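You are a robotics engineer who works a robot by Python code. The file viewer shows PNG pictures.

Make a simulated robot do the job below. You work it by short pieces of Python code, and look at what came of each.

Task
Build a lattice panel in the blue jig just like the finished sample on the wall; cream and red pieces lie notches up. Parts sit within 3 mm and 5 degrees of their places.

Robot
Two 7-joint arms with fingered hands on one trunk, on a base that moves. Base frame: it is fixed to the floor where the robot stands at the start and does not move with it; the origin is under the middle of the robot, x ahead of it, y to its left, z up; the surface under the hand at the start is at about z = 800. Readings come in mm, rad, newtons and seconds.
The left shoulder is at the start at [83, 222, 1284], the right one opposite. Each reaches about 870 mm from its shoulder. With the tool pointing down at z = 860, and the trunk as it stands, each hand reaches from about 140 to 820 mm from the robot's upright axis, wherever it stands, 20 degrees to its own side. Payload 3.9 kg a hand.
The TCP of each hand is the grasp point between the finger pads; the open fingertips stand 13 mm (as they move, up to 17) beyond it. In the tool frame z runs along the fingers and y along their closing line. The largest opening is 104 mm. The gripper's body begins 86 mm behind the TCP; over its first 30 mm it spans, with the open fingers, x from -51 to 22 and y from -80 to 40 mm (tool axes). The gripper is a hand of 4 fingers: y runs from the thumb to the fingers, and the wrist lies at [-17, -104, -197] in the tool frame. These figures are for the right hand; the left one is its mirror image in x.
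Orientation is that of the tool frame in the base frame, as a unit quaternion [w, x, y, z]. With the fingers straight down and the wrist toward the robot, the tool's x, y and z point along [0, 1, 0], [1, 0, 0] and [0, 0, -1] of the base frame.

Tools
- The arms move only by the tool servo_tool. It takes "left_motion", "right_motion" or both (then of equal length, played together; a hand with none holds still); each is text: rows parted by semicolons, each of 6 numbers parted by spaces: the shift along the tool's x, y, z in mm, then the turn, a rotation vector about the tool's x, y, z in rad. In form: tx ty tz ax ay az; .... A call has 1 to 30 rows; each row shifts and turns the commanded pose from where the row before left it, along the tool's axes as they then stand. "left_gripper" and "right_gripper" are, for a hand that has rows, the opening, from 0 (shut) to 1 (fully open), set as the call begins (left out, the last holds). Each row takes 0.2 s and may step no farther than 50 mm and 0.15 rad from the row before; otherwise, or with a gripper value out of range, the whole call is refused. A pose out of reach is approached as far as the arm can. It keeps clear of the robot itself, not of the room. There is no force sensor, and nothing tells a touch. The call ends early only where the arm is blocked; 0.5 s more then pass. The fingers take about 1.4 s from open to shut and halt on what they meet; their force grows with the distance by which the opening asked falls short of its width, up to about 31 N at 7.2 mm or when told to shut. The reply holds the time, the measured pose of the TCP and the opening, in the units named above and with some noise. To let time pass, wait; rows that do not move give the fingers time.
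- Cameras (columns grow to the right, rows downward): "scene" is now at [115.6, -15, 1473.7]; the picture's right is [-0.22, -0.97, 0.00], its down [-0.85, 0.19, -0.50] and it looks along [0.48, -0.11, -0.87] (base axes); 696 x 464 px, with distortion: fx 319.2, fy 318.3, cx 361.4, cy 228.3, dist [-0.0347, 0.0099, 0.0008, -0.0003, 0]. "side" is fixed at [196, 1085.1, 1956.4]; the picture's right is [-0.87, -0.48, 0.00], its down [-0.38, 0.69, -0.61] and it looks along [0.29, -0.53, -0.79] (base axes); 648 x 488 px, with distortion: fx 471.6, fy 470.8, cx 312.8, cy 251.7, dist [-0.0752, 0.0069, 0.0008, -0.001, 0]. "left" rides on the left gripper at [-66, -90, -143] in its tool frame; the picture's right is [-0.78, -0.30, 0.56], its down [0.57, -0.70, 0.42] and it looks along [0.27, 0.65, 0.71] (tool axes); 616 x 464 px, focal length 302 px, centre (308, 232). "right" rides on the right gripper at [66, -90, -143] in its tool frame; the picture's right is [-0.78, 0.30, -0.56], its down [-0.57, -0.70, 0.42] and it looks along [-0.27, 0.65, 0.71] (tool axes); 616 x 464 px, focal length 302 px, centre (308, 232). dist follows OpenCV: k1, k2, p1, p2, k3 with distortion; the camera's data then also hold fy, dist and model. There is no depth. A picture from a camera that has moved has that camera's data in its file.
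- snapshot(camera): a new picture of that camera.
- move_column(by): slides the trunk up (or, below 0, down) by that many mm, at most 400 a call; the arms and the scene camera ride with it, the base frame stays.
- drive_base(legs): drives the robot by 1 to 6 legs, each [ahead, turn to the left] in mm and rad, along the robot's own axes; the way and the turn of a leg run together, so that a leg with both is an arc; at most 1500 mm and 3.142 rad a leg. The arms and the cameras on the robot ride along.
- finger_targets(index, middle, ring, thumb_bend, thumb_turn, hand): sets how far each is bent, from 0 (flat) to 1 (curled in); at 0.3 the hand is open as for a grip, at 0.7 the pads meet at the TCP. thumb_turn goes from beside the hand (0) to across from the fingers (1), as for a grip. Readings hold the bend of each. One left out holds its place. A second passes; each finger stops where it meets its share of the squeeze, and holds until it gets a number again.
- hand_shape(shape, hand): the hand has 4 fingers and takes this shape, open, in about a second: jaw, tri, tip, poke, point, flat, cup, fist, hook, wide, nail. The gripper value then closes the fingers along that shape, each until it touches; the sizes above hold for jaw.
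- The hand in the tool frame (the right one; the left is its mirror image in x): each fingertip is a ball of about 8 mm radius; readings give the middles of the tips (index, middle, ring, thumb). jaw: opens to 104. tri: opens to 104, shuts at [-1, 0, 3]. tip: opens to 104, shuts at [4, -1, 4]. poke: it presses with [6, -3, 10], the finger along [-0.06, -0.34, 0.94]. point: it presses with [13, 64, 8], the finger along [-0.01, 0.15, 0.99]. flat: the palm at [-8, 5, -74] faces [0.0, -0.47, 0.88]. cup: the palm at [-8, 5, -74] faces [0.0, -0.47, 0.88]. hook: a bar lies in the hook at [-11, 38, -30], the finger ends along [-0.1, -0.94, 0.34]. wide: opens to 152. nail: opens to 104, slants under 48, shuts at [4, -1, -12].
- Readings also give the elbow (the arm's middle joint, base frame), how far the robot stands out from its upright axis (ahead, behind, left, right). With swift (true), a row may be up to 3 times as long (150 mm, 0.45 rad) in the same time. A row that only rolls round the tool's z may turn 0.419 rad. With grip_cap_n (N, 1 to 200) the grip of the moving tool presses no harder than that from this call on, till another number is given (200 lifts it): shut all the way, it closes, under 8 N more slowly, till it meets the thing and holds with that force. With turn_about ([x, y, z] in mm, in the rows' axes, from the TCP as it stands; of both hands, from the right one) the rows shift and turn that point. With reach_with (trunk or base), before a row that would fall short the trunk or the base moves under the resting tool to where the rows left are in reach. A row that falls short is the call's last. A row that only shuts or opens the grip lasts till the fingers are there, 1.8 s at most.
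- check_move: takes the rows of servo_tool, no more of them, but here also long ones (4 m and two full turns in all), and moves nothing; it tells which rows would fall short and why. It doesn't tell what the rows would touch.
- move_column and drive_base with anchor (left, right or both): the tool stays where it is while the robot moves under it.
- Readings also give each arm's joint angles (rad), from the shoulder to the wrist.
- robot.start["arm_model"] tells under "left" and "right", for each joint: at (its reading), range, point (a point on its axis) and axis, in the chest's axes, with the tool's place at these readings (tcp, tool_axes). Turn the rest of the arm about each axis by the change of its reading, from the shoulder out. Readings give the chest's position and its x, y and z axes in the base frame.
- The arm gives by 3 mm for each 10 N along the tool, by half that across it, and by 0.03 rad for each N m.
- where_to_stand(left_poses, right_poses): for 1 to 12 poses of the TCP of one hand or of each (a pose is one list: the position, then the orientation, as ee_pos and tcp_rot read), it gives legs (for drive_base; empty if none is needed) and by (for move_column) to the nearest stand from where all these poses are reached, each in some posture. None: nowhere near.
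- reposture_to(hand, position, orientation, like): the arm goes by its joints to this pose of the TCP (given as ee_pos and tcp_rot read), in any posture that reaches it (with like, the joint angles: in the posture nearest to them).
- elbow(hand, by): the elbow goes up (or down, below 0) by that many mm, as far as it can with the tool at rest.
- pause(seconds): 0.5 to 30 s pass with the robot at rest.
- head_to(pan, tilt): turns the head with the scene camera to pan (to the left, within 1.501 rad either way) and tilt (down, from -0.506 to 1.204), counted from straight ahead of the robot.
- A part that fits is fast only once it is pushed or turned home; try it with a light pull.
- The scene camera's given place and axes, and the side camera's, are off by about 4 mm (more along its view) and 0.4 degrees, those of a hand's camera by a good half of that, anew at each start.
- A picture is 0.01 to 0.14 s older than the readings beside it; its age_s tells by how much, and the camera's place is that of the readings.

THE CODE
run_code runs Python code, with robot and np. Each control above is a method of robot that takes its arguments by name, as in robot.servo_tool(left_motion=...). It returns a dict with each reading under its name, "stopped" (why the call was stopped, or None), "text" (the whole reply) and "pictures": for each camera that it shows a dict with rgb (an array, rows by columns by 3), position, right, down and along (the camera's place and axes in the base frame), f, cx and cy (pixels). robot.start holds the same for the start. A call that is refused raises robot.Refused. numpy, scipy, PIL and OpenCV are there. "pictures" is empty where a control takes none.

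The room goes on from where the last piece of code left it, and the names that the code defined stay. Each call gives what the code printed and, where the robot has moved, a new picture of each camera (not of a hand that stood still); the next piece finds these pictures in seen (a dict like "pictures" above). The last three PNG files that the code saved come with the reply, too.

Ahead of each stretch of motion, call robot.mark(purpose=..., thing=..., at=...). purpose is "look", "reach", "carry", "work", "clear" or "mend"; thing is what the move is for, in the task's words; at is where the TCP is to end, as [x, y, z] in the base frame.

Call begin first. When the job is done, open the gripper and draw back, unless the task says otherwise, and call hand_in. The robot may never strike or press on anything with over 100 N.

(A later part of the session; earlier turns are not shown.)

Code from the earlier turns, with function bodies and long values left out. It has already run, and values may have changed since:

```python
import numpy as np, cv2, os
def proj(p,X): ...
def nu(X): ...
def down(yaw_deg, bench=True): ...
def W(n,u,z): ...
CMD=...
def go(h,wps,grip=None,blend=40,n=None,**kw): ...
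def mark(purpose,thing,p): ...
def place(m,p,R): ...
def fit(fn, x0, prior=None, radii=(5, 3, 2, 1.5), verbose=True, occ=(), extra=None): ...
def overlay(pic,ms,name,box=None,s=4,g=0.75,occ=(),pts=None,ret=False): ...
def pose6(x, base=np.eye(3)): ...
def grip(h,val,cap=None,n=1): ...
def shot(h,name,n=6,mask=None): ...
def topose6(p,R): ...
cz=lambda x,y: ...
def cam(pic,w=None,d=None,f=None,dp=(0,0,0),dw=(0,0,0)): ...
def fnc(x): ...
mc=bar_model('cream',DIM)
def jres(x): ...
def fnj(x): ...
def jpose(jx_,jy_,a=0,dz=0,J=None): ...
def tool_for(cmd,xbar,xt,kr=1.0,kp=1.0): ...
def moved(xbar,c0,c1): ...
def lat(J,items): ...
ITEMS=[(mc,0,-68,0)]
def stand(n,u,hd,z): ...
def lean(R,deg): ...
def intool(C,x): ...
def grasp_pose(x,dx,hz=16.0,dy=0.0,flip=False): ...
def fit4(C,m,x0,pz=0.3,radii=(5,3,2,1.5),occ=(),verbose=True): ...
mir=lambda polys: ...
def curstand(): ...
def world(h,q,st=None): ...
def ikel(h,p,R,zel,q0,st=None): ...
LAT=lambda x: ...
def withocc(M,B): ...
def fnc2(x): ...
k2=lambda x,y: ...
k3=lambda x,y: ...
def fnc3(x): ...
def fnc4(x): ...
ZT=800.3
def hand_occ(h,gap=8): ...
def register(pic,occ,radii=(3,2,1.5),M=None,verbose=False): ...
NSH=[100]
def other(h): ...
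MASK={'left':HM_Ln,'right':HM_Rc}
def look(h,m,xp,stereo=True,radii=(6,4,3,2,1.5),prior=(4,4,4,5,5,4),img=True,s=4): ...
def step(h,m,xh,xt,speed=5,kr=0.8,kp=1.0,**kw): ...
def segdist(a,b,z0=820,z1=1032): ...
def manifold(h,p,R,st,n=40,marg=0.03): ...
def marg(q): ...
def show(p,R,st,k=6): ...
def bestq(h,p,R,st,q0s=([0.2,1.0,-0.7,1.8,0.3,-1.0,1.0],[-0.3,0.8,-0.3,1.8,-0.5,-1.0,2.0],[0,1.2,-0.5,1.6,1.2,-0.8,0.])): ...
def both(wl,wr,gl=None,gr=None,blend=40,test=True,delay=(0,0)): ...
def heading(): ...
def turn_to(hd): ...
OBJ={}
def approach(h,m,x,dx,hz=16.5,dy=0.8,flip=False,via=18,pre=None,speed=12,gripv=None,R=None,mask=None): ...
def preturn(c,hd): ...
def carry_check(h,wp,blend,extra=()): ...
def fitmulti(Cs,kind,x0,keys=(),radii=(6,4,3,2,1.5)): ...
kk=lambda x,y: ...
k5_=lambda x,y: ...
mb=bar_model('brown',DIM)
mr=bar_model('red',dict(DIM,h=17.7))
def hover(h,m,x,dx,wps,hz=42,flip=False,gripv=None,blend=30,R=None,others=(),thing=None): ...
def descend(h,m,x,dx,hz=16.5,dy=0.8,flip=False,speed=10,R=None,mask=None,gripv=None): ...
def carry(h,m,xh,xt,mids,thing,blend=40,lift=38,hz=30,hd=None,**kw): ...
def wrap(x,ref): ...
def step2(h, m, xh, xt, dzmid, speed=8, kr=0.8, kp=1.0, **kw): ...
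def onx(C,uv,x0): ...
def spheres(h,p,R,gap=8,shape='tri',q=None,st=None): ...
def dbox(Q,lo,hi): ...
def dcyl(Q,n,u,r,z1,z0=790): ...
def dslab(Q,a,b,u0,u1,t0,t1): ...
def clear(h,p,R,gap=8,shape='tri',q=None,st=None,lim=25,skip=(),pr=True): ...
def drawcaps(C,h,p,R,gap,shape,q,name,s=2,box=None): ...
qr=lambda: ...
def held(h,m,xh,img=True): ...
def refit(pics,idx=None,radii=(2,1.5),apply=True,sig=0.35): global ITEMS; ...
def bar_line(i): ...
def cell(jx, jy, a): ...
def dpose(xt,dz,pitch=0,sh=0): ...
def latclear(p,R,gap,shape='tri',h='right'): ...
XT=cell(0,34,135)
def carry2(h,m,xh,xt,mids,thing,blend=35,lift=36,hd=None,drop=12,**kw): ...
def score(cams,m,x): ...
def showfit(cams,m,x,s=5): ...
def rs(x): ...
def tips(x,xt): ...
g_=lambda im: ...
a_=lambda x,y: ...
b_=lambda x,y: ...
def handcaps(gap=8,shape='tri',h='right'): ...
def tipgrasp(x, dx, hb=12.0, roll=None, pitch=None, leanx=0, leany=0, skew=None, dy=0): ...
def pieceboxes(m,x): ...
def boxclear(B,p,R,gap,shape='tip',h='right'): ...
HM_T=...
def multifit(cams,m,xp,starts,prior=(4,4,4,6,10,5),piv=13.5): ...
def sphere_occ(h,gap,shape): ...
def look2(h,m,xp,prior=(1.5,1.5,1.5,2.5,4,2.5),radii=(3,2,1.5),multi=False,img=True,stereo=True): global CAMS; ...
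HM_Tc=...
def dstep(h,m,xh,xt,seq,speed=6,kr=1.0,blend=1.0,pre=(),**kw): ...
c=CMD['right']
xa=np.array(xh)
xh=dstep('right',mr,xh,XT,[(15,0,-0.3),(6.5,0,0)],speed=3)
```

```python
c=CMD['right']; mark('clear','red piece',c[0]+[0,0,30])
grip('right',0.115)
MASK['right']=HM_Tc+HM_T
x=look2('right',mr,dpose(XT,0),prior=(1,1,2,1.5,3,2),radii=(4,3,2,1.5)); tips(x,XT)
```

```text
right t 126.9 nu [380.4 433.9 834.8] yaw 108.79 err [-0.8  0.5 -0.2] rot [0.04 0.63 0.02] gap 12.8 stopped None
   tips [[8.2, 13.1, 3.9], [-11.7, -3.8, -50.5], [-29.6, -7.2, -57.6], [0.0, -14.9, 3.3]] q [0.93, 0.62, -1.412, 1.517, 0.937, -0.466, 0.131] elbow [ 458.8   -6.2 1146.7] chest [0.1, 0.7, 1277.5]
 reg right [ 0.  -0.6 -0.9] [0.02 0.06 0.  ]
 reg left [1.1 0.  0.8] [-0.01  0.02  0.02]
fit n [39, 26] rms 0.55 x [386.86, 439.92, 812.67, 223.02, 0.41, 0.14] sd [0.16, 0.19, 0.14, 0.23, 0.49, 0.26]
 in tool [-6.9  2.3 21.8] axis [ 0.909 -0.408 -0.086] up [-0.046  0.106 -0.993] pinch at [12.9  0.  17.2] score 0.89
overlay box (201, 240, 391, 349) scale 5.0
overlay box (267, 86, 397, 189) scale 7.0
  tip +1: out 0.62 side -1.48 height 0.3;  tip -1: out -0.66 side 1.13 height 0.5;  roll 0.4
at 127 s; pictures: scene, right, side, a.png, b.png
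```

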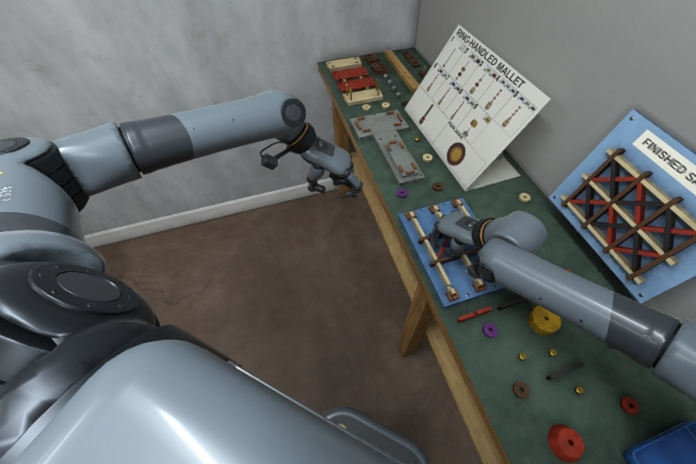

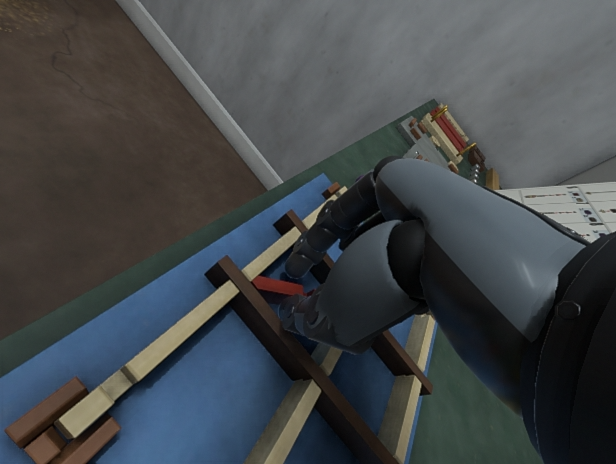

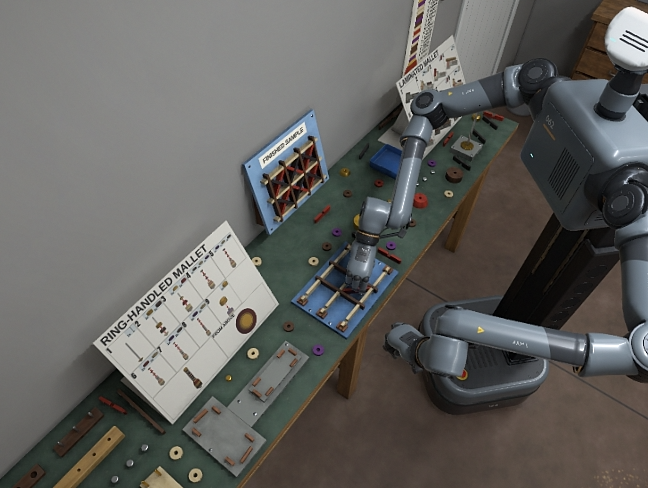

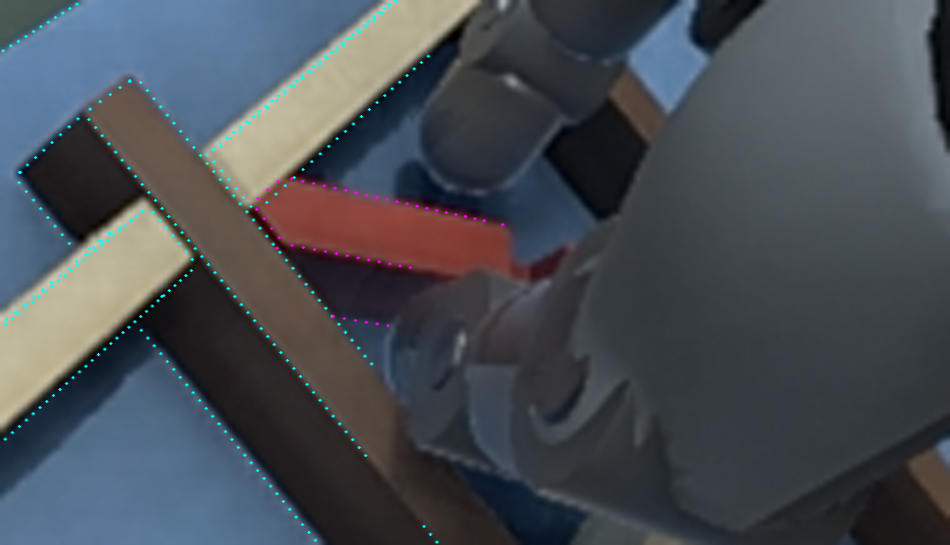

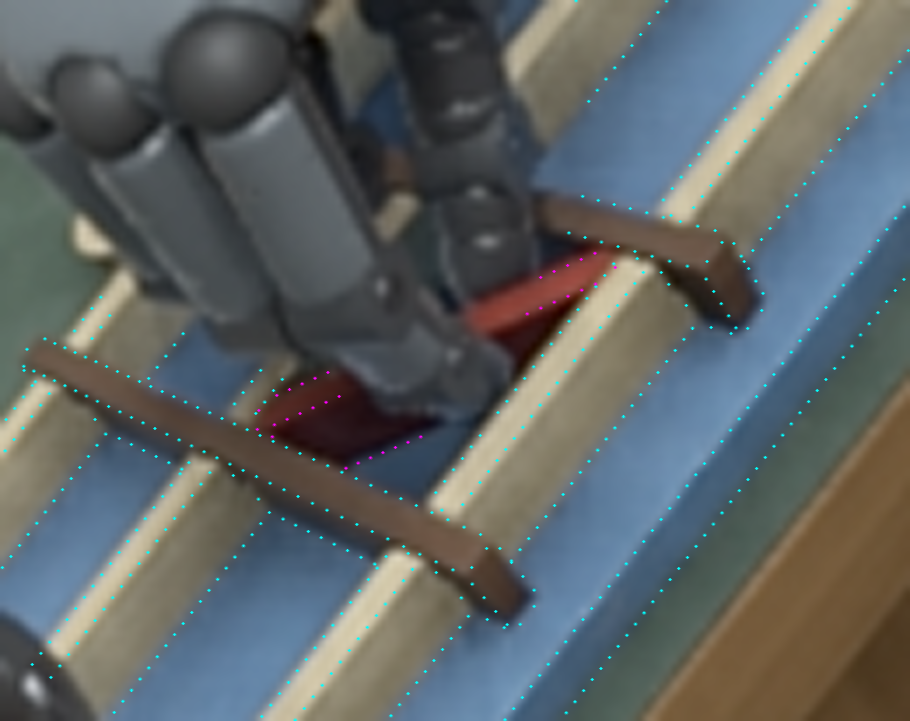

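```python
ITEMS.append((mr,0,34,135)); SKEW=24.0; PC=np.array([3.8,-1.4,3.3])
def hover2(h,m,x,dx,wps,thing,up=26,hb=12.3,leanx=-4,leany=0,gripv=0.19,blend=25,lift=None,purpose='reach',**kw):
    x=np.array(x,float); g=tipgrasp(x,dx,hb,leanx=leanx,leany=leany,**kw); hv=(g[0]+[0,0,up],g[1])
    c=CMD[h]
    if lift:  # come out of the cell before the fingers open wider
        go(h,[(c[0]+[0,0,lift],c[1],15)])
    wp=wps+[hv]
    assert carry_check(h,wp,blend,[g])
    mark(purpose,thing,g[0]); go(h,wp,blend=blend,grip=gripv)
    return seepiece(h,m,x)
def seepiece(h,m,x,radii=(6,4,3,2,1.5)):
    NSH[0]+=1; A=shot(h,'%s%d'%(h[0],NSH[0]),mask=HM_T); C=cam(A)
    x1=fit4(C,m,x,pz=0.3,radii=radii)
    uv=proj(C,place(m,*pose6(x1))[0].reshape(-1,3)); box=(max(int(uv[:,0].min())-60,0),max(int(uv[:,1].min())-60,0),min(int(uv[:,0].max())+50,616),min(int(uv[:,1].max())+50,464))
    overlay(C,[place(m,*pose6(x1))],'a.png',box=box,s=4,g=0.5); print(' moved',np.round(x1-x,1))
    p,R=pose6(x1); print(' pinch at',np.round(R.T@(C['tcp']+C['Rt']@PC-p),1))
    return x1
HM_T=[[(616,262),(496,185),(406,153),(336,185),(284,255),(285,274),(303,280),(318,262),(322,275),(312,298),(292,296),(273,312),(276,342),(314,352),(366,366),(436,325),(546,464),(616,464)]]
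x=np.array(OBJ['r2'],float); x[3]+=180; x[:2]+=[1.5,1.0]
c=CMD['right']
xo=hover2('right',mr,x,13,[(c[0]+[0,0,30],c[1],12),(W(370,330,868),down(80))],'red piece',blend=20)
```

```text
9 every row is in reach
right t 129.2 nu [371.1 268.4 840.1] yaw 65.70 err [ 0.5 -0.5 -1.9] rot [ 0.48  0.23 -0.05] gap 19.9 stopped None
   tips [[8.0, 16.4, 4.2], [-10.7, -3.9, -46.0], [-29.9, -6.9, -54.4], [0.1, -17.3, 2.6]] q [0.311, 0.888, -1.15, 2.07, -0.003, -0.916, 1.131] elbow [ 420.4 -181.7 1088.2] chest [-0.1, -0.1, 1276.5]
fit n [72] rms 0.48 x [379.16, 269.79, 800.2, 180.38] sd [0.14, 0.15, 0.29, 0.21]
overlay box (164, 229, 392, 370) scale 4.0
 moved [-0.4  0.4 -0.2  0.5  0.   0. ]
 pinch at [12.7  0.1 37.6]
at 129 s; pictures: scene, right, side, a.png
```

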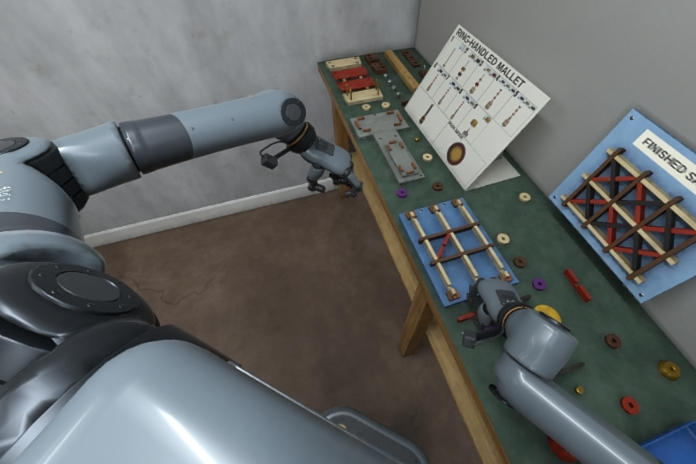

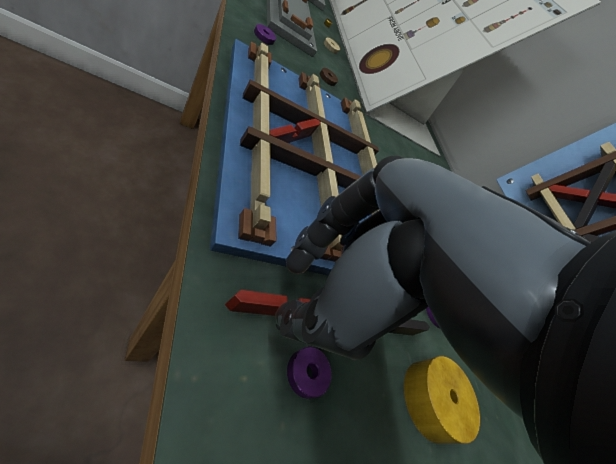

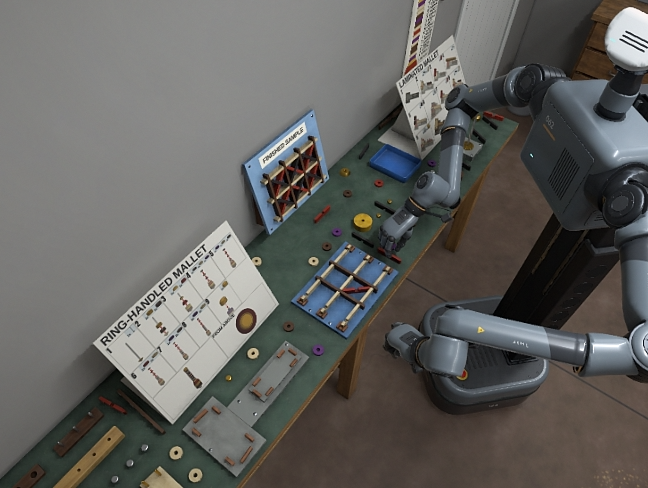

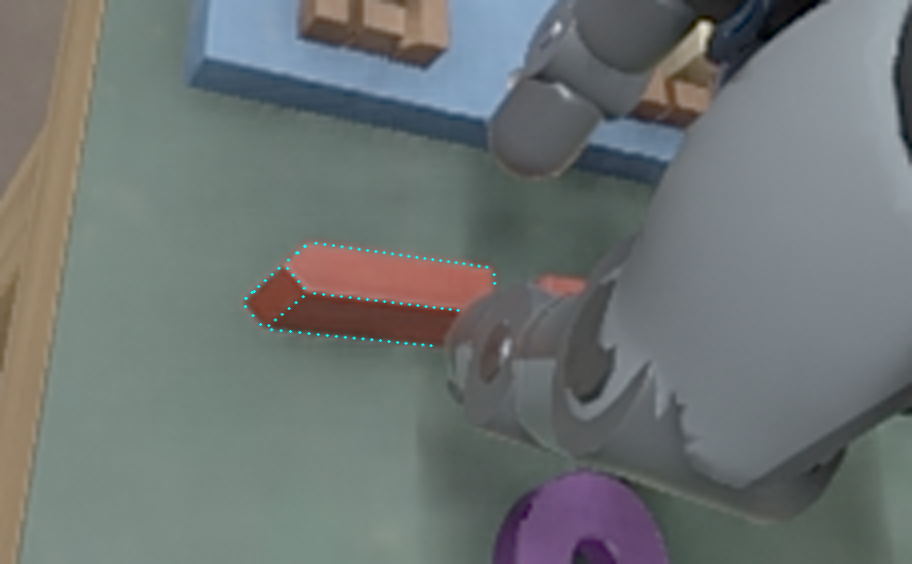

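```python
def infit(h,m,x,mask,prior,multi=False,img=True):
    NSH[0]+=1; A=shot(h,'%s%d'%(h[0],NSH[0]),mask=mask); C=cam(A); cams=[(C,[])]
    if multi: x=multifit(cams,m,x,[(0,0,0),(-6,0,0),(6,0,0),(0,4,0),(0,-4,0),(6,4,0),(-6,-4,0),(6,-4,0),(-6,4,0)],prior=(2,2,0.7,4,6,1.5),piv=12)
    x1=fit(lambda x:[(C,place(m,*pose6(x)))],x,prior=prior,radii=(2,1.5) if multi else (4,3,2,1.5))
    p,R=pose6(x1); pc=R.T@(C['tcp']+C['Rt']@PC-p); R_=C['Rt'].T@R
    print(' pinch at',np.round(pc,1),'axis',np.round(R_[:,0],3),'up',np.round(R_[:,2],3),'score %.2f'%score(cams,m,x1)[0])
    if img:
        uv=proj(C,place(m,*pose6(x1))[0].reshape(-1,3)); box=(max(int(uv[:,0].min())-40,0),max(int(uv[:,1].min())-50,0),min(int(uv[:,0].max())+30,616),min(int(uv[:,1].max())+50,464))
        overlay(C,[place(m,*pose6(x1))],'a.png',box=box,s=5,g=0.5)
    return x1,pc,C
def tocmd(h,x,C):  # express a pose seen from the camera relative to the commanded tool pose
    p,R=pose6(x); return wrap(topose6(p+CMD[h][0]-C['tcp'],R),x)
def grab(h,m,xo,dx,hb=12.3,leanx=-4,leany=0,cap=9,**kw):
    xo=np.array(xo,float); xo[2]=ZT; g=tipgrasp(xo,dx,hb,leanx=leanx,leany=leany,**kw)
    go(h,[(g[0]+[0,0,14],g[1],12),(g[0],g[1],8)],blend=3)
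    x1,pc,C=infit(h,m,xo,HM_T,[2,2,0.5,2,0.7,0.3]); print(' moved',np.round(x1-xo,1))
    assert abs(pc[1])<2.2 and abs(pc[0]-dx)<2.5 and 10<pc[2]<14.2 and abs(x1[4])<3
    grip(h,0,cap,n=2); x1[4]=x1[5]=0
    x2,pc,C=infit(h,m,x1,HM_Tc,[2,2,0.7,4,4,1.5],multi=True); return tocmd(h,x2,C)
xh=grab('right',mr,xo,13); print(np.round(xh,2))
```

```text
right t 130.4 nu [370.5 270.3 815.2] yaw 66.43 err [ 0.3  1.  -0.7] rot [0.36 0.24 0.13] gap 19.9 stopped None
   tips [[8.0, 16.4, 4.2], [-10.7, -3.9, -46.0], [-29.9, -6.9, -54.4], [0.1, -17.3, 2.6]] q [0.293, 0.85, -1.162, 1.99, -0.042, -0.86, 1.129] elbow [ 411.5 -178.3 1078. ] chest [-0.1, -0.2, 1276.5]
fit n [83] rms 0.48 x [379.5, 269.88, 799.61, 180.27, -0.17, 0.16] sd [0.22, 0.2, 0.4, 0.2, 0.24, 0.25]
 pinch at [13.3 -0.6 12.7] axis [ 0.914 -0.405  0.01 ] up [ 0.039  0.063 -0.997] score 0.93
overlay box (200, 224, 396, 362) scale 5.0
 moved [ 0.3  0.1 -0.7 -0.1 -0.2  0.2]
right t 132.1 nu [370.3 270.2 815.3] yaw 66.43 err [ 0.1  1.  -0.6] rot [0.36 0.24 0.13] gap 2.9 stopped None
   tips [[6.6, 6.1, 4.2], [-10.9, -4.3, -53.2], [-30.2, -6.3, -61.3], [-1.8, -11.1, 1.7]] q [0.291, 0.85, -1.162, 1.991, -0.042, -0.86, 1.129] elbow [ 412.2 -179.3 1080.9] chest [0.0, -0.3, 1276.5]
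   [ 0.92 63.47] [380.94 272.33 799.27 186.38   1.16   0.61]
   [ 0.92 63.31] [380.93 272.33 799.25 186.4    1.19   0.55]
   [ 0.92 63.29] [380.9  272.29 799.32 186.39   1.21   0.56]
fit n [68] rms 0.46 x [381.09, 272.46, 799.0, 186.4, 1.23, 0.64] sd [0.3, 0.24, 0.46, 0.26, 0.29, 0.44]
 pinch at [15.   0.7 13.5] axis [ 0.865 -0.501  0.01 ] up [ 0.058  0.08  -0.995] score 0.92
overlay box (203, 227, 395, 353) scale 5.0
[381.19 271.81 799.32 186.4    1.23   0.64]
at 132 s; pictures: scene, right, side, a.png
```

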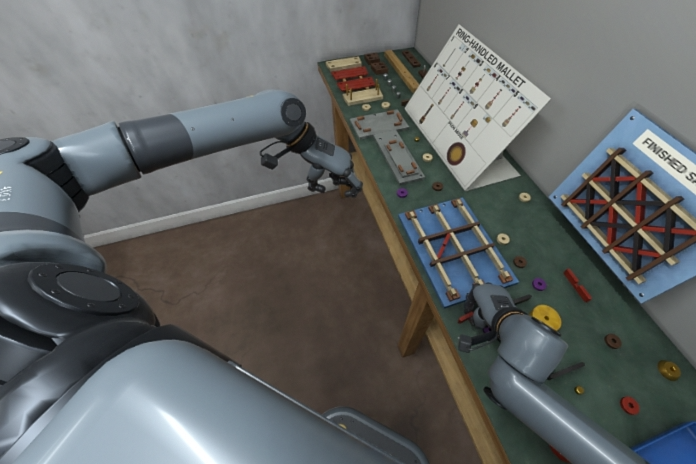

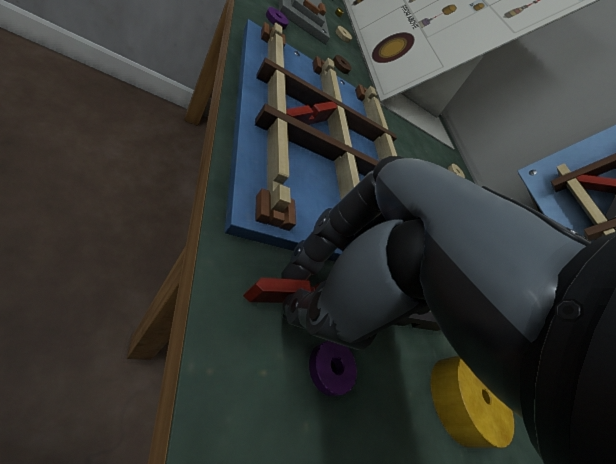

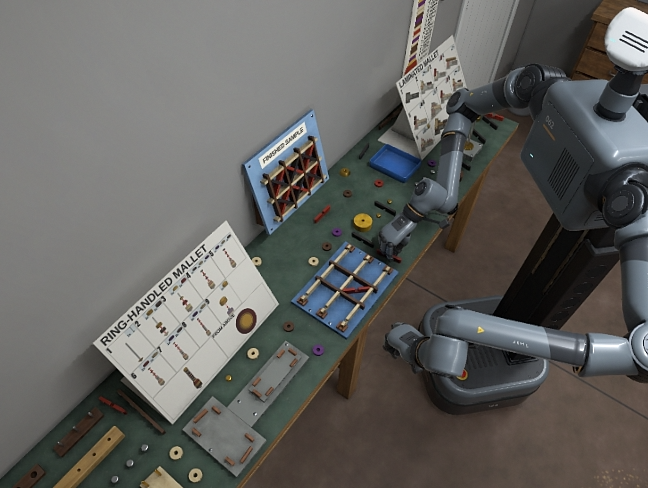

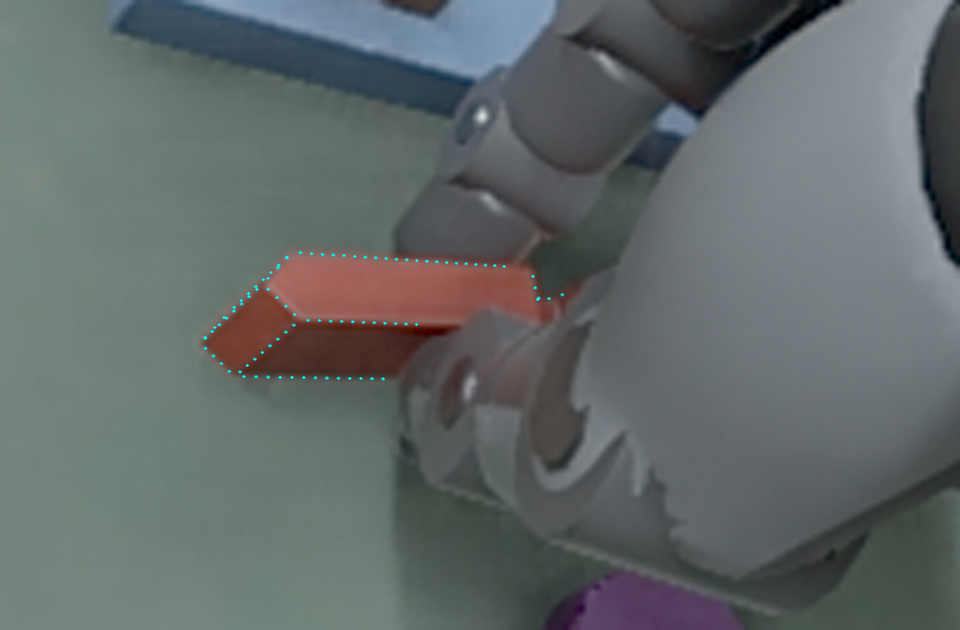

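```python
def carry3(h,m,xh,jx,jy,a,mids,thing,pitch=4,dz=26,blend=30,lift=36,hd=None,drop=10):
    global XT
    xt=dpose(cell(jx,jy,a),dz,pitch,-np.sign(pitch)); c0=CMD[h]; hov=tool_for(c0,xh,xt)
    end=hov if hd is None else preturn(hov,hd)
    wp=([(c0[0]+[0,0,lift],c0[1],20)] if lift else [])+list(mids)+([(end[0]+[0,0,drop],end[1],40),(end[0],end[1],15)] if hd is None else [(end[0],end[1])])
    assert carry_check(h,wp,blend,[(end[0]-[0,0,20],end[1])] if hd is None else [])
    mark('carry',thing,hov[0]-[0,0,dz-6])
    go(h,wp,blend=blend)
    if hd is not None: turn_to(hd)
    return atcell(h,m,wrap(moved(xh,c0,CMD[h]),xt),jx,jy,a)
def atcell(h,m,xp,jx,jy,a):
    global XT,CAMS
    MASK[h]=HM_Tc
    x=look2(h,m,xp,multi=True,img=False)
    A,B=CAMS[0][0]['src'],CAMS[1][0]['src']; hb=place(m,*pose6(x))[1]
    idx=[i for i,t in enumerate(ITEMS) if (t[0] is mc and abs(t[2]-jy)<40) or (t[0] is mb and abs(t[1]-jx)<40) or (t[0] is mr and abs(t[1]-jx)<10 and abs(t[2]-jy)<10)]
    refit([(A,hb),(B,hb+CAMS[1][1]+hand_occ(h))],idx=idx,sig=0.4)
    XT=cell(jx,jy,a); x=look2(h,m,x,radii=(2,1.5)); tips(x,XT); return x
xh=carry3('right',mr,xh,0,-34,135,[(W(400,330,868),down(80))],'red piece')
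```

```text
cell 0 -34 diag 85.09 vs nominal [ 0.58 -0.22  0.36]
9 every row is in reach
right t 134.4 nu [449.2 430.6 852.8] yaw 105.43 err [ 0.5 -0.1 -1.3] rot [0.42 0.49 0.31] gap 3.9 stopped None
   tips [[6.6, 6.1, 4.2], [-10.4, -3.1, -57.2], [-28.8, -4.3, -64.0], [-0.1, -11.3, 2.3]] q [1.014, 0.693, -1.401, 1.433, 1.332, -0.431, -0.136] elbow [ 472.6   -7.6 1174.6] chest [0.5, -0.4, 1279.2]
 reg right [ 0.5  0.  -0.6] [0.03 0.12 0.1 ]
 reg left [0.8 0.3 0.9] [-0.02  0.02  0.02]
   [ 0.79 89.87] [455.83 437.63 839.12 220.28  -0.54   2.77]
   [ 0.79 89.8 ] [455.84 437.64 839.12 220.3   -0.52   2.77]
   [ 0.79 89.62] [455.82 437.62 839.1  220.3   -0.54   2.71]
fit n [67, 40] rms 0.65 x [455.85, 437.64, 839.12, 220.28, -0.52, 2.78] sd [0.11, 0.11, 0.12, 0.18, 0.3, 0.23]
 in tool [-7.7  3.  14.4] axis [ 0.906 -0.424 -0.006] up [ 0.036  0.091 -0.995] pinch at [12.4  0.2 11.1] score 0.79
 reg right [ 0.5  0.  -0.6] [0.03 0.12 0.1 ]
 reg left [0.8 0.3 0.9] [-0.02  0.02  0.02]
0 [ -1.   -68.54  -0.21]
1 [-0.08 -1.03 -0.22]
3 [33.58 -1.46 89.93]
4 [-35.    -1.29  89.84]
cell 0 -34 diag 85.03 vs nominal [ 0.78 -0.76  0.37]
 reg right [ 0.3 -0.1 -2. ] [ 0.16  0.05 -0.05]
 reg left [0.8 0.1 0.9] [0. 0. 0.]
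fit n [69, 39] rms 0.69 x [456.02, 437.22, 838.88, 220.24, -0.87, 2.8] sd [0.11, 0.12, 0.13, 0.19, 0.3, 0.23]
 in tool [-8.   2.8 13.2] axis [ 0.906 -0.423 -0.006] up [ 0.033  0.086 -0.996] pinch at [12.5 -0.3  9.9] score 0.78
overlay box (205, 237, 402, 345) scale 5.0
overlay box (233, 64, 357, 165) scale 7.0
  tip +1: out 0.91 side -1.74 height 24.5;  tip -1: out -1.30 side 5.19 height 28.6;  roll -0.9
at 134 s; pictures: scene, right, side, a.png, b.png
```

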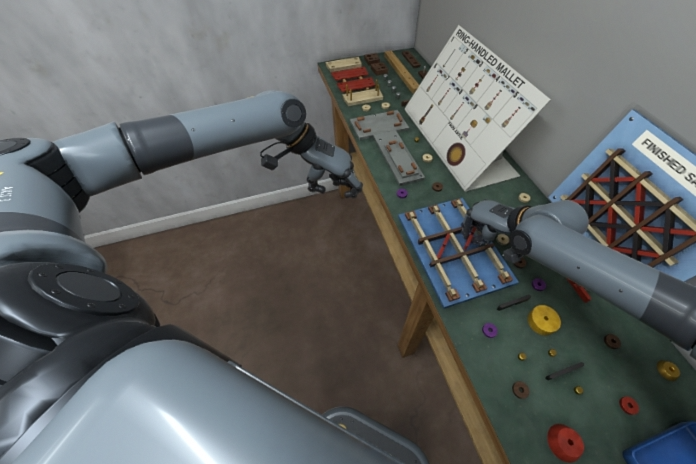

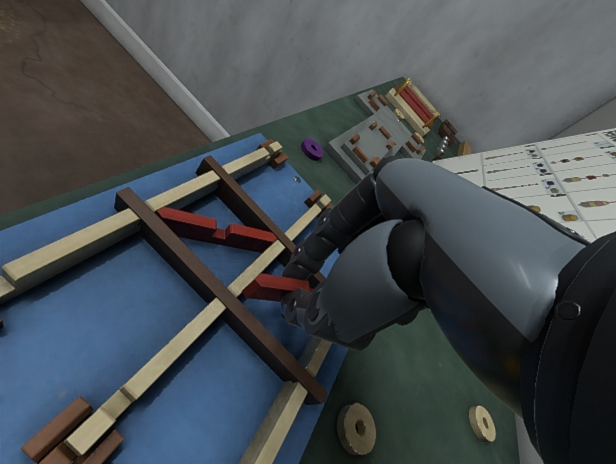

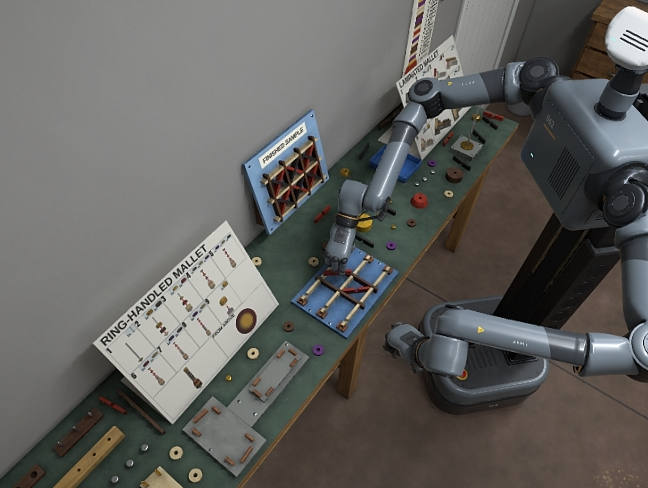

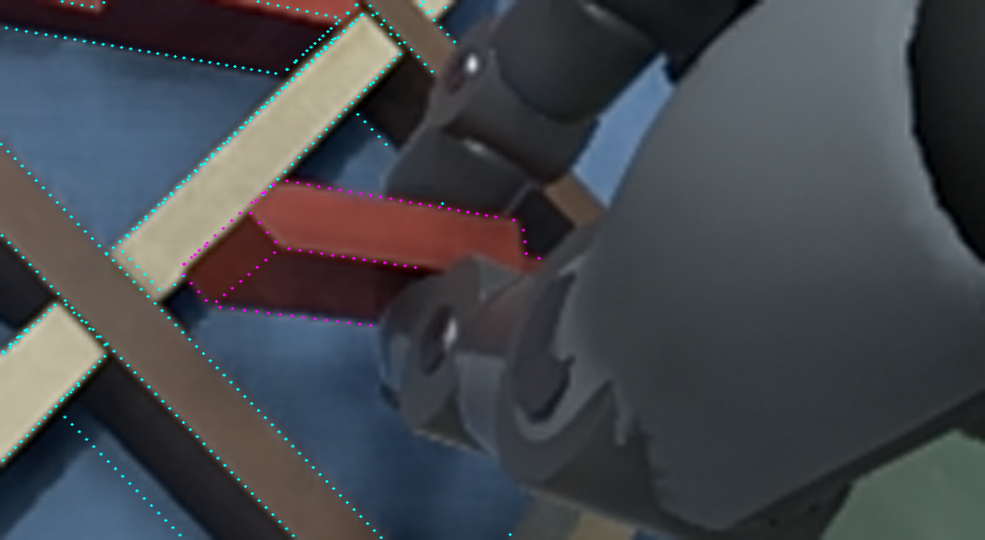

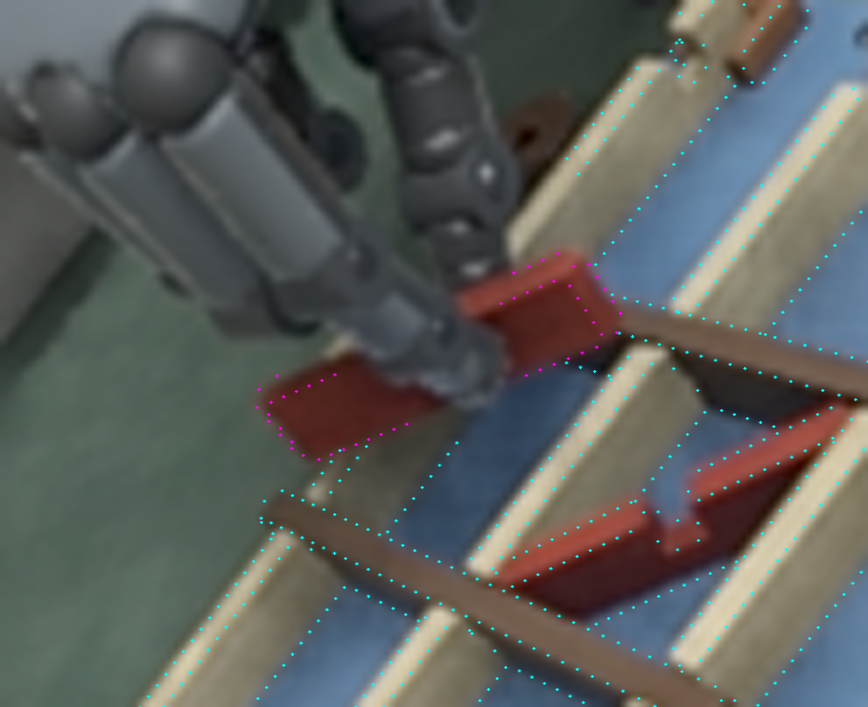

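```python
def atcell(h,m,xp,jx,jy,a):
    global XT,CAMS
    MASK[h]=HM_Tc
    x=look2(h,m,xp,multi=True,img=False)
    A,B=CAMS[0][0]['src'],CAMS[1][0]['src']; hb=place(m,*pose6(x))[1]
    idx=[i for i,t in enumerate(ITEMS) if t[0] is mc or t[0] is mb or (abs(t[1]-jx)<10 and (abs(t[2]-jy)<10 or len(ITEMS)<9))]
    refit([(A,hb),(B,hb+CAMS[1][1]+hand_occ(h))],idx=idx,sig=0.5)
    XT=cell(jx,jy,a); x=look2(h,m,x,radii=(2,1.5)); tips(x,XT); return x
xh=atcell('right',mr,xh,0,-34,135)
xh=dstep('right',mr,xh,XT,[(23.5,4,-1.2),(18.5,4,-1.2)],speed=5)
```

```text
reg right [ 0.3 -0.1 -2. ] [ 0.16  0.05 -0.06]
 reg left [0.8 0.1 0.9] [0. 0. 0.]
   [ 0.78 90.14] [456.05 437.23 838.9  220.17  -0.95   2.82]
   [ 0.78 90.08] [456.   437.19 838.84 220.21  -0.88   2.72]
   [ 0.78 89.97] [456.04 437.2  838.85 220.18  -0.88   2.76]
fit n [68, 39] rms 0.67 x [456.02, 437.18, 838.86, 220.2, -0.83, 2.75] sd [0.11, 0.12, 0.13, 0.18, 0.31, 0.22]
 in tool [-8.   2.7 13.3] axis [ 0.906 -0.423 -0.007] up [ 0.033  0.087 -0.996] pinch at [12.5 -0.3 10. ] score 0.78
 reg right [ 0.3 -0.1 -2. ] [ 0.16  0.05 -0.06]
 reg left [0.8 0.1 0.9] [0. 0. 0.]
0 [ -0.73 -68.45   0.04]
1 [-0.22 -0.51 -0.03]
2 [ 0.02 68.43 -0.01]
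3 [33.8  -0.56 89.99]
4 [-34.86  -1.16  90.  ]
5 [  0.47  34.18 133.75]
cell 0 -34 diag 85.27 vs nominal [ 0.46 -0.54  0.34]
 reg right [ 0.2 -0.3 -0.8] [0.08 0.08 0.11]
 reg left [-0.   0.3  0.9] [-0.01 -0.01  0.02]
fit n [68, 39] rms 0.66 x [455.62, 437.46, 838.96, 220.33, -0.51, 2.78] sd [0.11, 0.12, 0.13, 0.18, 0.3, 0.23]
 in tool [-7.8  3.2 14.4] axis [ 0.905 -0.425 -0.006] up [ 0.036  0.091 -0.995] pinch at [12.5  0.3 11. ] score 0.79
overlay box (205, 237, 401, 345) scale 5.0
overlay box (233, 64, 357, 165) scale 7.0
  tip +1: out 0.96 side -1.71 height 24.6;  tip -1: out -1.33 side 5.03 height 28.7;  roll -0.5
right t 135.4 nu [450.5 433.6 845.3] yaw 109.90 err [ 1.1  0.7 -0.5] rot [ 0.24  0.06 -0.02] gap 4.0 stopped None
   tips [[6.6, 6.1, 4.2], [-10.4, -3.1, -57.2], [-28.8, -4.3, -64.0], [-0.1, -11.3, 2.3]] q [1.023, 0.663, -1.398, 1.379, 1.461, -0.443, -0.335] elbow [ 471.3   -2.6 1172.4] chest [0.7, -0.0, 1279.9]
 reg right [-0.  -0.4 -1.2] [0.09 0.05 0.06]
 reg left [0.1 0.2 0.4] [-0.01  0.    0.01]
fit n [73, 36] rms 0.69 x [455.13, 439.6, 829.97, 224.29, -0.34, 2.98] sd [0.1, 0.13, 0.14, 0.19, 0.29, 0.25]
 in tool [-7.   2.8 14.8] axis [ 0.909 -0.416 -0.024] up [ 0.015  0.09  -0.996] pinch at [11.8  0.3 11.2] score 0.74
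overlay box (204, 237, 399, 346) scale 5.0
overlay box (236, 69, 360, 171) scale 7.0
  tip +1: out -0.08 side -0.70 height 15.5;  tip -1: out -0.04 side 0.29 height 19.8;  roll -0.3
at 135 s; pictures: scene, right, side, a.png, b.png
```

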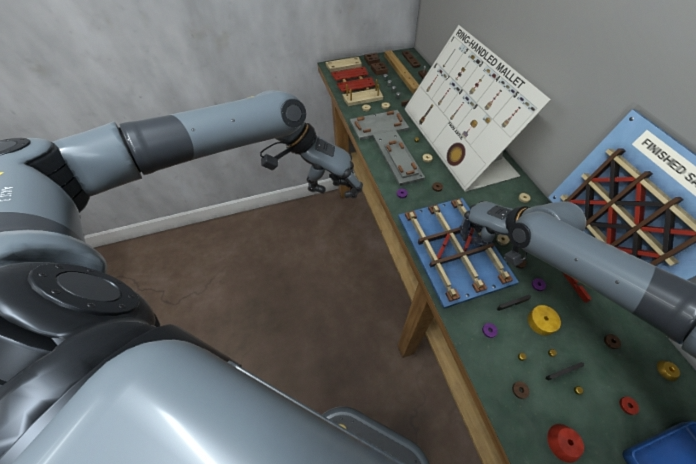

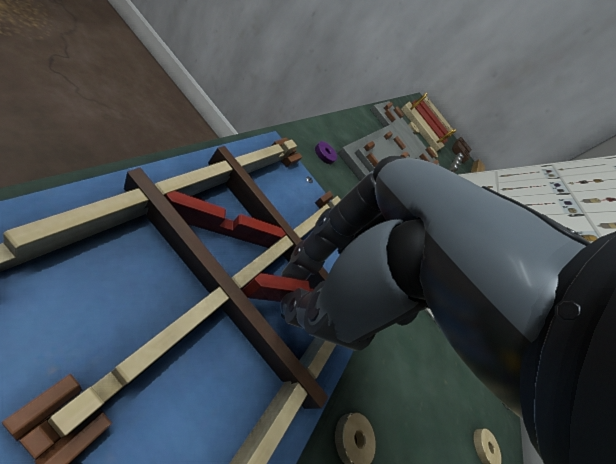

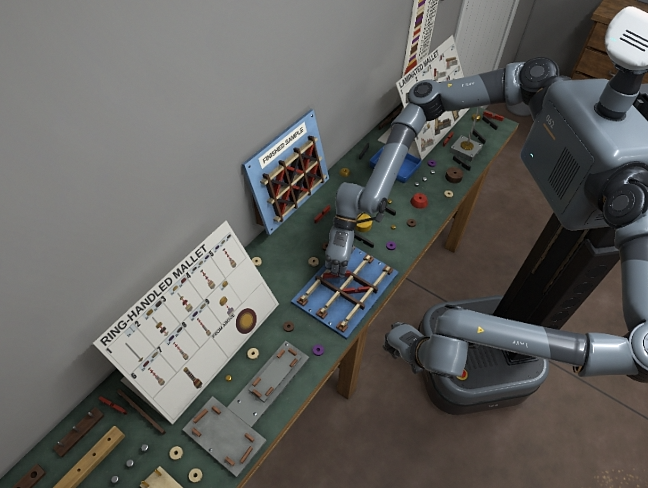

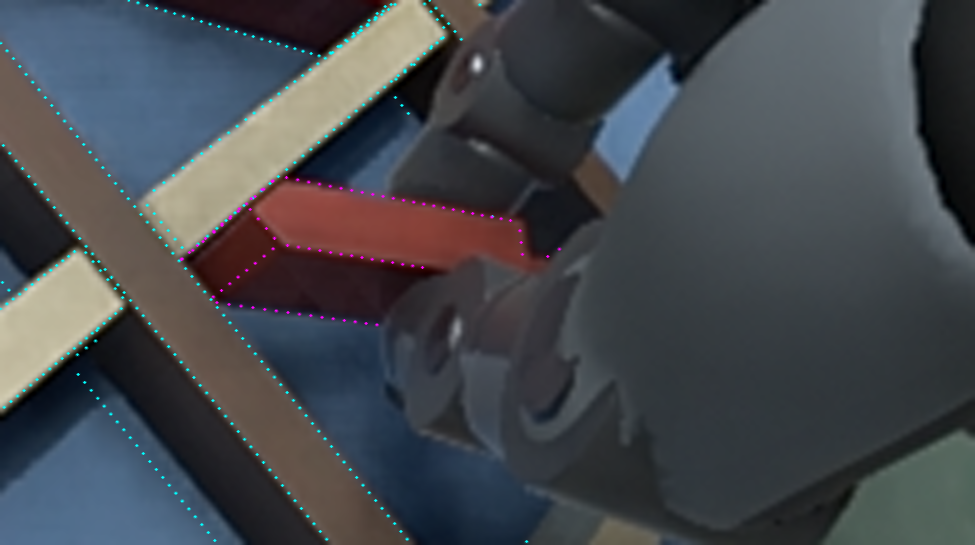

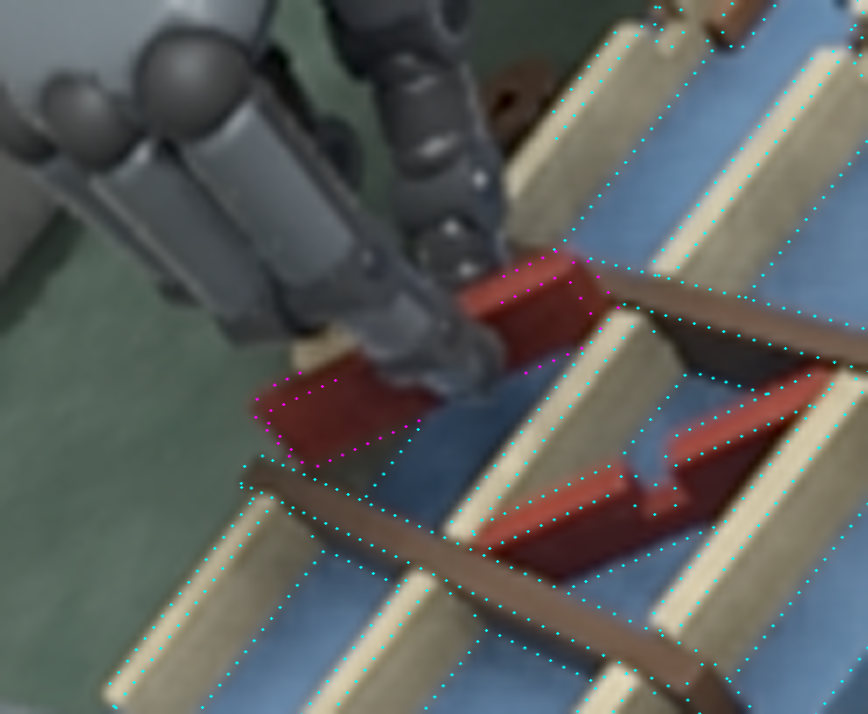

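```python
xh=dstep('right',mr,xh,XT,[(17.4,2.5,0.4),(14.5,0,0.4),(7.5,0,0)],speed=3)
print(latclear(*CMD['right'],12,'tip'))
```

```text
right t 136.7 nu [449.4 434.1 835.9] yaw 110.55 err [-0.7  0.8 -0.1] rot [0.33 0.16 0.22] gap 4.0 stopped None
   tips [[6.6, 6.1, 4.2], [-10.4, -3.1, -57.2], [-28.8, -4.3, -64.0], [-0.1, -11.3, 2.3]] q [1.021, 0.613, -1.36, 1.286, 1.592, -0.515, -0.475] elbow [ 461.7   12.4 1171.1] chest [0.7, 0.2, 1279.9]
 reg right [ 0.3  0.1 -1. ] [0.1  0.05 0.11]
 reg left [0.1 0.4 0.3] [-0.    0.    0.01]
fit n [51, 26] rms 0.64 x [455.73, 440.15, 820.62, 224.04, 1.22, 1.16] sd [0.15, 0.19, 0.16, 0.23, 0.68, 0.32]
 in tool [-7.5  2.5 14.4] axis [ 0.917 -0.399 -0.005] up [ 0.04   0.104 -0.994] pinch at [11.9  0.3 11.1] score 0.73
overlay box (204, 236, 401, 347) scale 5.0
overlay box (240, 73, 362, 175) scale 7.0
  tip +1: out -0.85 side -0.84 height 7.5;  tip -1: out 0.83 side 0.51 height 9.2;  roll 1.2
{'index': 5.6, 'middle': 30.6, 'thumb': 1.3}
at 137 s; pictures: scene, right, side, a.png, b.png
```

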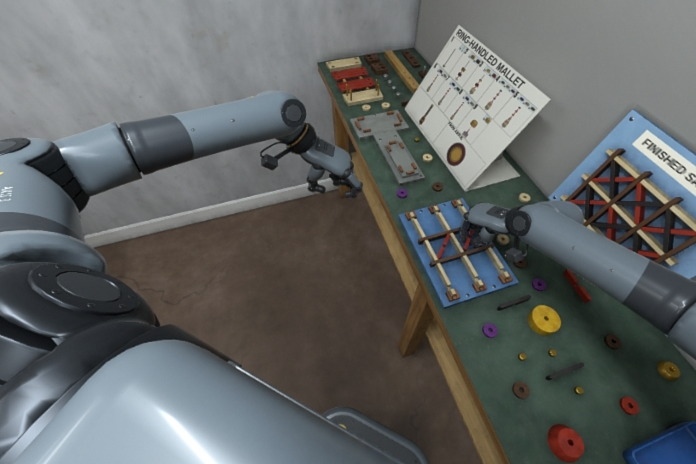

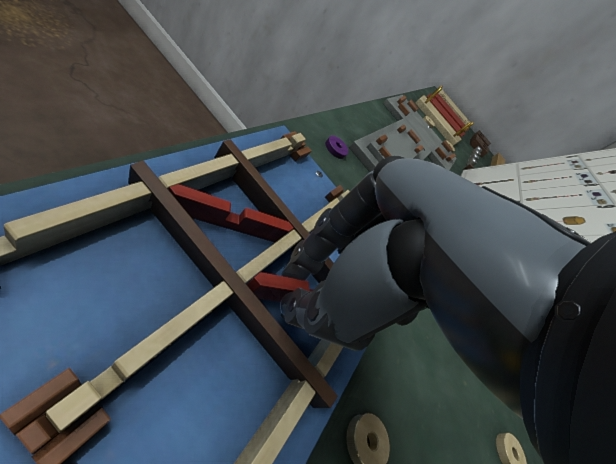

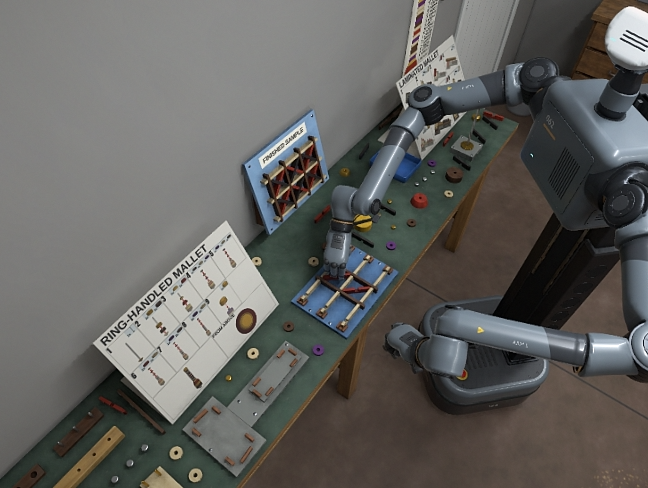

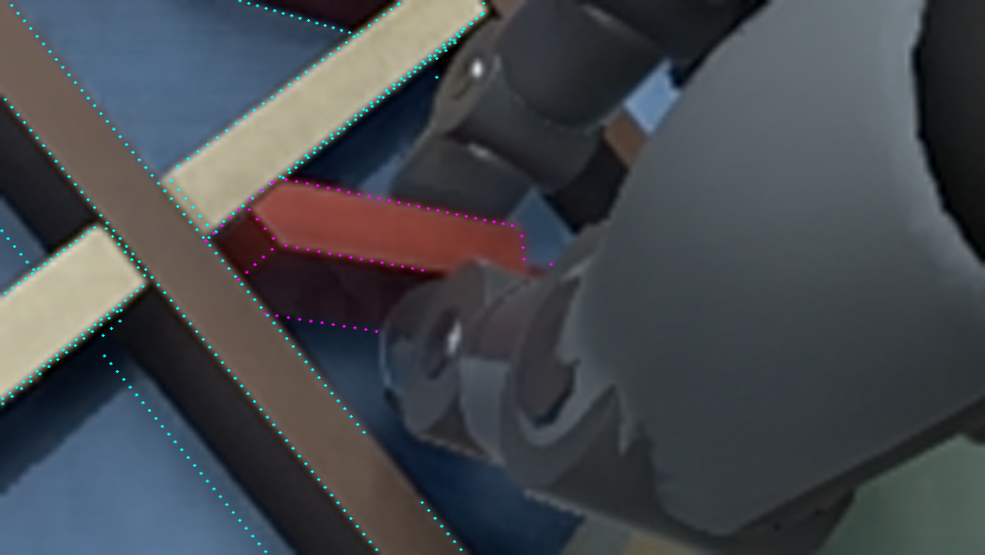

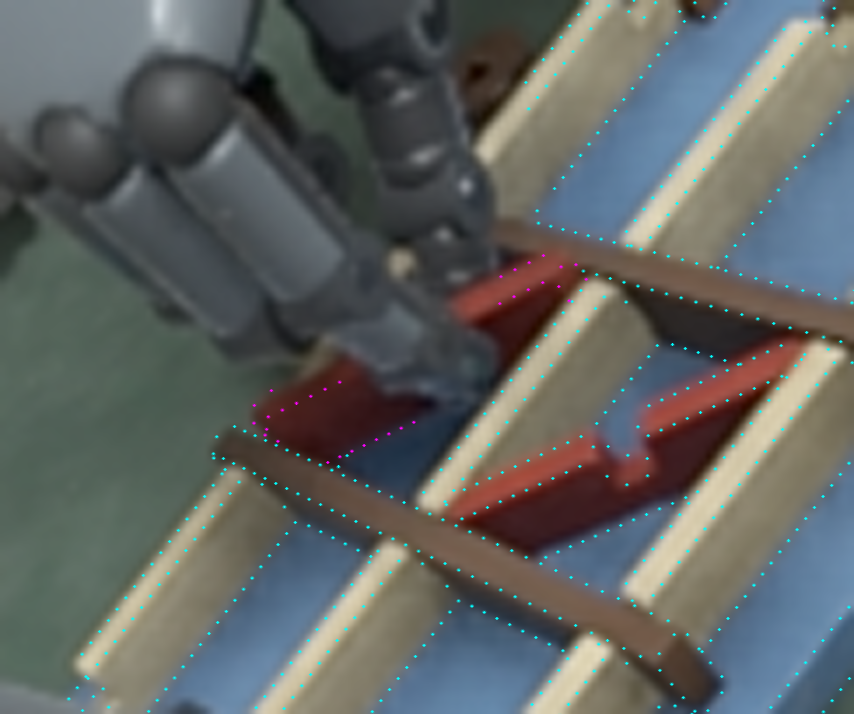

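```python
def release(h,m,jx,jy,a,thing,v=0.115):
    c=CMD[h]; mark('clear',thing,c[0]+[0,0,30]); grip(h,v); MASK[h]=HM_Tc+HM_T
    x=look2(h,m,dpose(XT,0),prior=(1,1,2,1.5,3,2),radii=(4,3,2,1.5)); tips(x,XT); return x
x=release('right',mr,0,-34,135,'red piece')
def armcheck(g,gap=18,shape='tip',st=None,q0=None,lim=30,skip=('table',)):
    st=st or curstand(); e,q=bestq('right',g[0],g[1],st) if q0 is None else bestq('right',g[0],g[1],st,q0s=[q0])
    print('  ik err %.1f'%e,np.round(q,2),'m %.2f'%marg(q).min(),'elbow',nu(world('right',q,st)[2][3])); return clear('right',g[0],g[1],gap,shape,q,st,lim=lim,skip=skip),q
for dx in(13,-13):
    for lx in(-5,-9,-13):
        print(dx,lx); armcheck(tipgrasp(OBJ['k3'],dx,12.3,leanx=lx))
```

```text
right t 138.2 nu [449.7 434.  836. ] yaw 110.55 err [-0.5  0.7 -0. ] rot [0.33 0.16 0.22] gap 11.6 stopped None
   tips [[8.2, 12.0, 4.8], [-10.3, -4.4, -46.5], [-30.2, -6.2, -54.6], [0.5, -14.7, 2.8]] q [1.021, 0.613, -1.36, 1.286, 1.592, -0.515, -0.473] elbow [ 461.9   10.9 1170.6] chest [0.7, 0.1, 1279.9]
 reg right [ 0.4 -0.8 -1.1] [0.16 0.08 0.09]
 reg left [-0.   0.2  0.5] [-0.01  0.01  0.02]
fit n [43, 21] rms 0.60 x [454.83, 439.49, 812.44, 224.84, 0.31, 0.4] sd [0.16, 0.19, 0.16, 0.28, 0.47, 0.32]
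 in tool [-6.6  2.4 22.6] axis [ 0.912 -0.41  -0.019] up [ 0.021  0.094 -0.995] pinch at [11.4  1.  19. ] score 0.86
overlay box (198, 241, 391, 349) scale 5.0
overlay box (244, 77, 365, 179) scale 7.0
  tip +1: out 0.27 side -0.42 height -0.2;  tip -1: out -0.27 side -0.23 height 0.4;  roll 0.3
13 -5
  ik err 0.0 [-0.29  0.66 -0.02  1.68 -0.05 -1.05  1.32] m 0.83 elbow [ 294.  -269.9 1054.4]
    {'wall': (13.6, 'index'), 'tray': (6.8, 'thumb')}
13 -9
  ik err 0.0 [-0.27  0.41  0.13  1.67 -0.23 -0.97  1.15] m 0.81 elbow [ 253.7 -228.5 1019.4]
    {'wall': (19.1, 'index'), 'tray': (4.3, 'thumb')}
13 -13
  ik err 0.0 [-0.31  0.43  0.1   1.67 -0.32 -0.9   1.27] m 0.83 elbow [ 247.8 -239.1 1023.4]
    {'wall': (21.9, 'index'), 'tray': (1.8, 'thumb')}
-13 -5
  ik err 0.0 [-0.27  0.47  0.17  1.67 -0.1  -1.01  1.07] m 0.85 elbow [ 264.7 -240.6 1027.5]
    {'wall': (9.3, 'index'), 'tray': (10.3, 'thumb')}
-13 -9
  ik err 0.0 [-0.33  0.54  0.09  1.67 -0.15 -0.94  1.24] m 0.82 elbow [ 264.  -262.3 1039.8]
    {'wall': (14.8, 'index'), 'tray': (7.8, 'thumb')}
-13 -13
  ik err 0.0 [-0.33  0.42  0.15  1.66 -0.28 -0.86  1.22] m 0.82 elbow [ 242.4 -244.5 1025.3]
    {'wall': (17.6, 'index'), 'tray': (5.0, 'thumb')}
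at 138 s; pictures: scene, right, side, a.png, b.png
```

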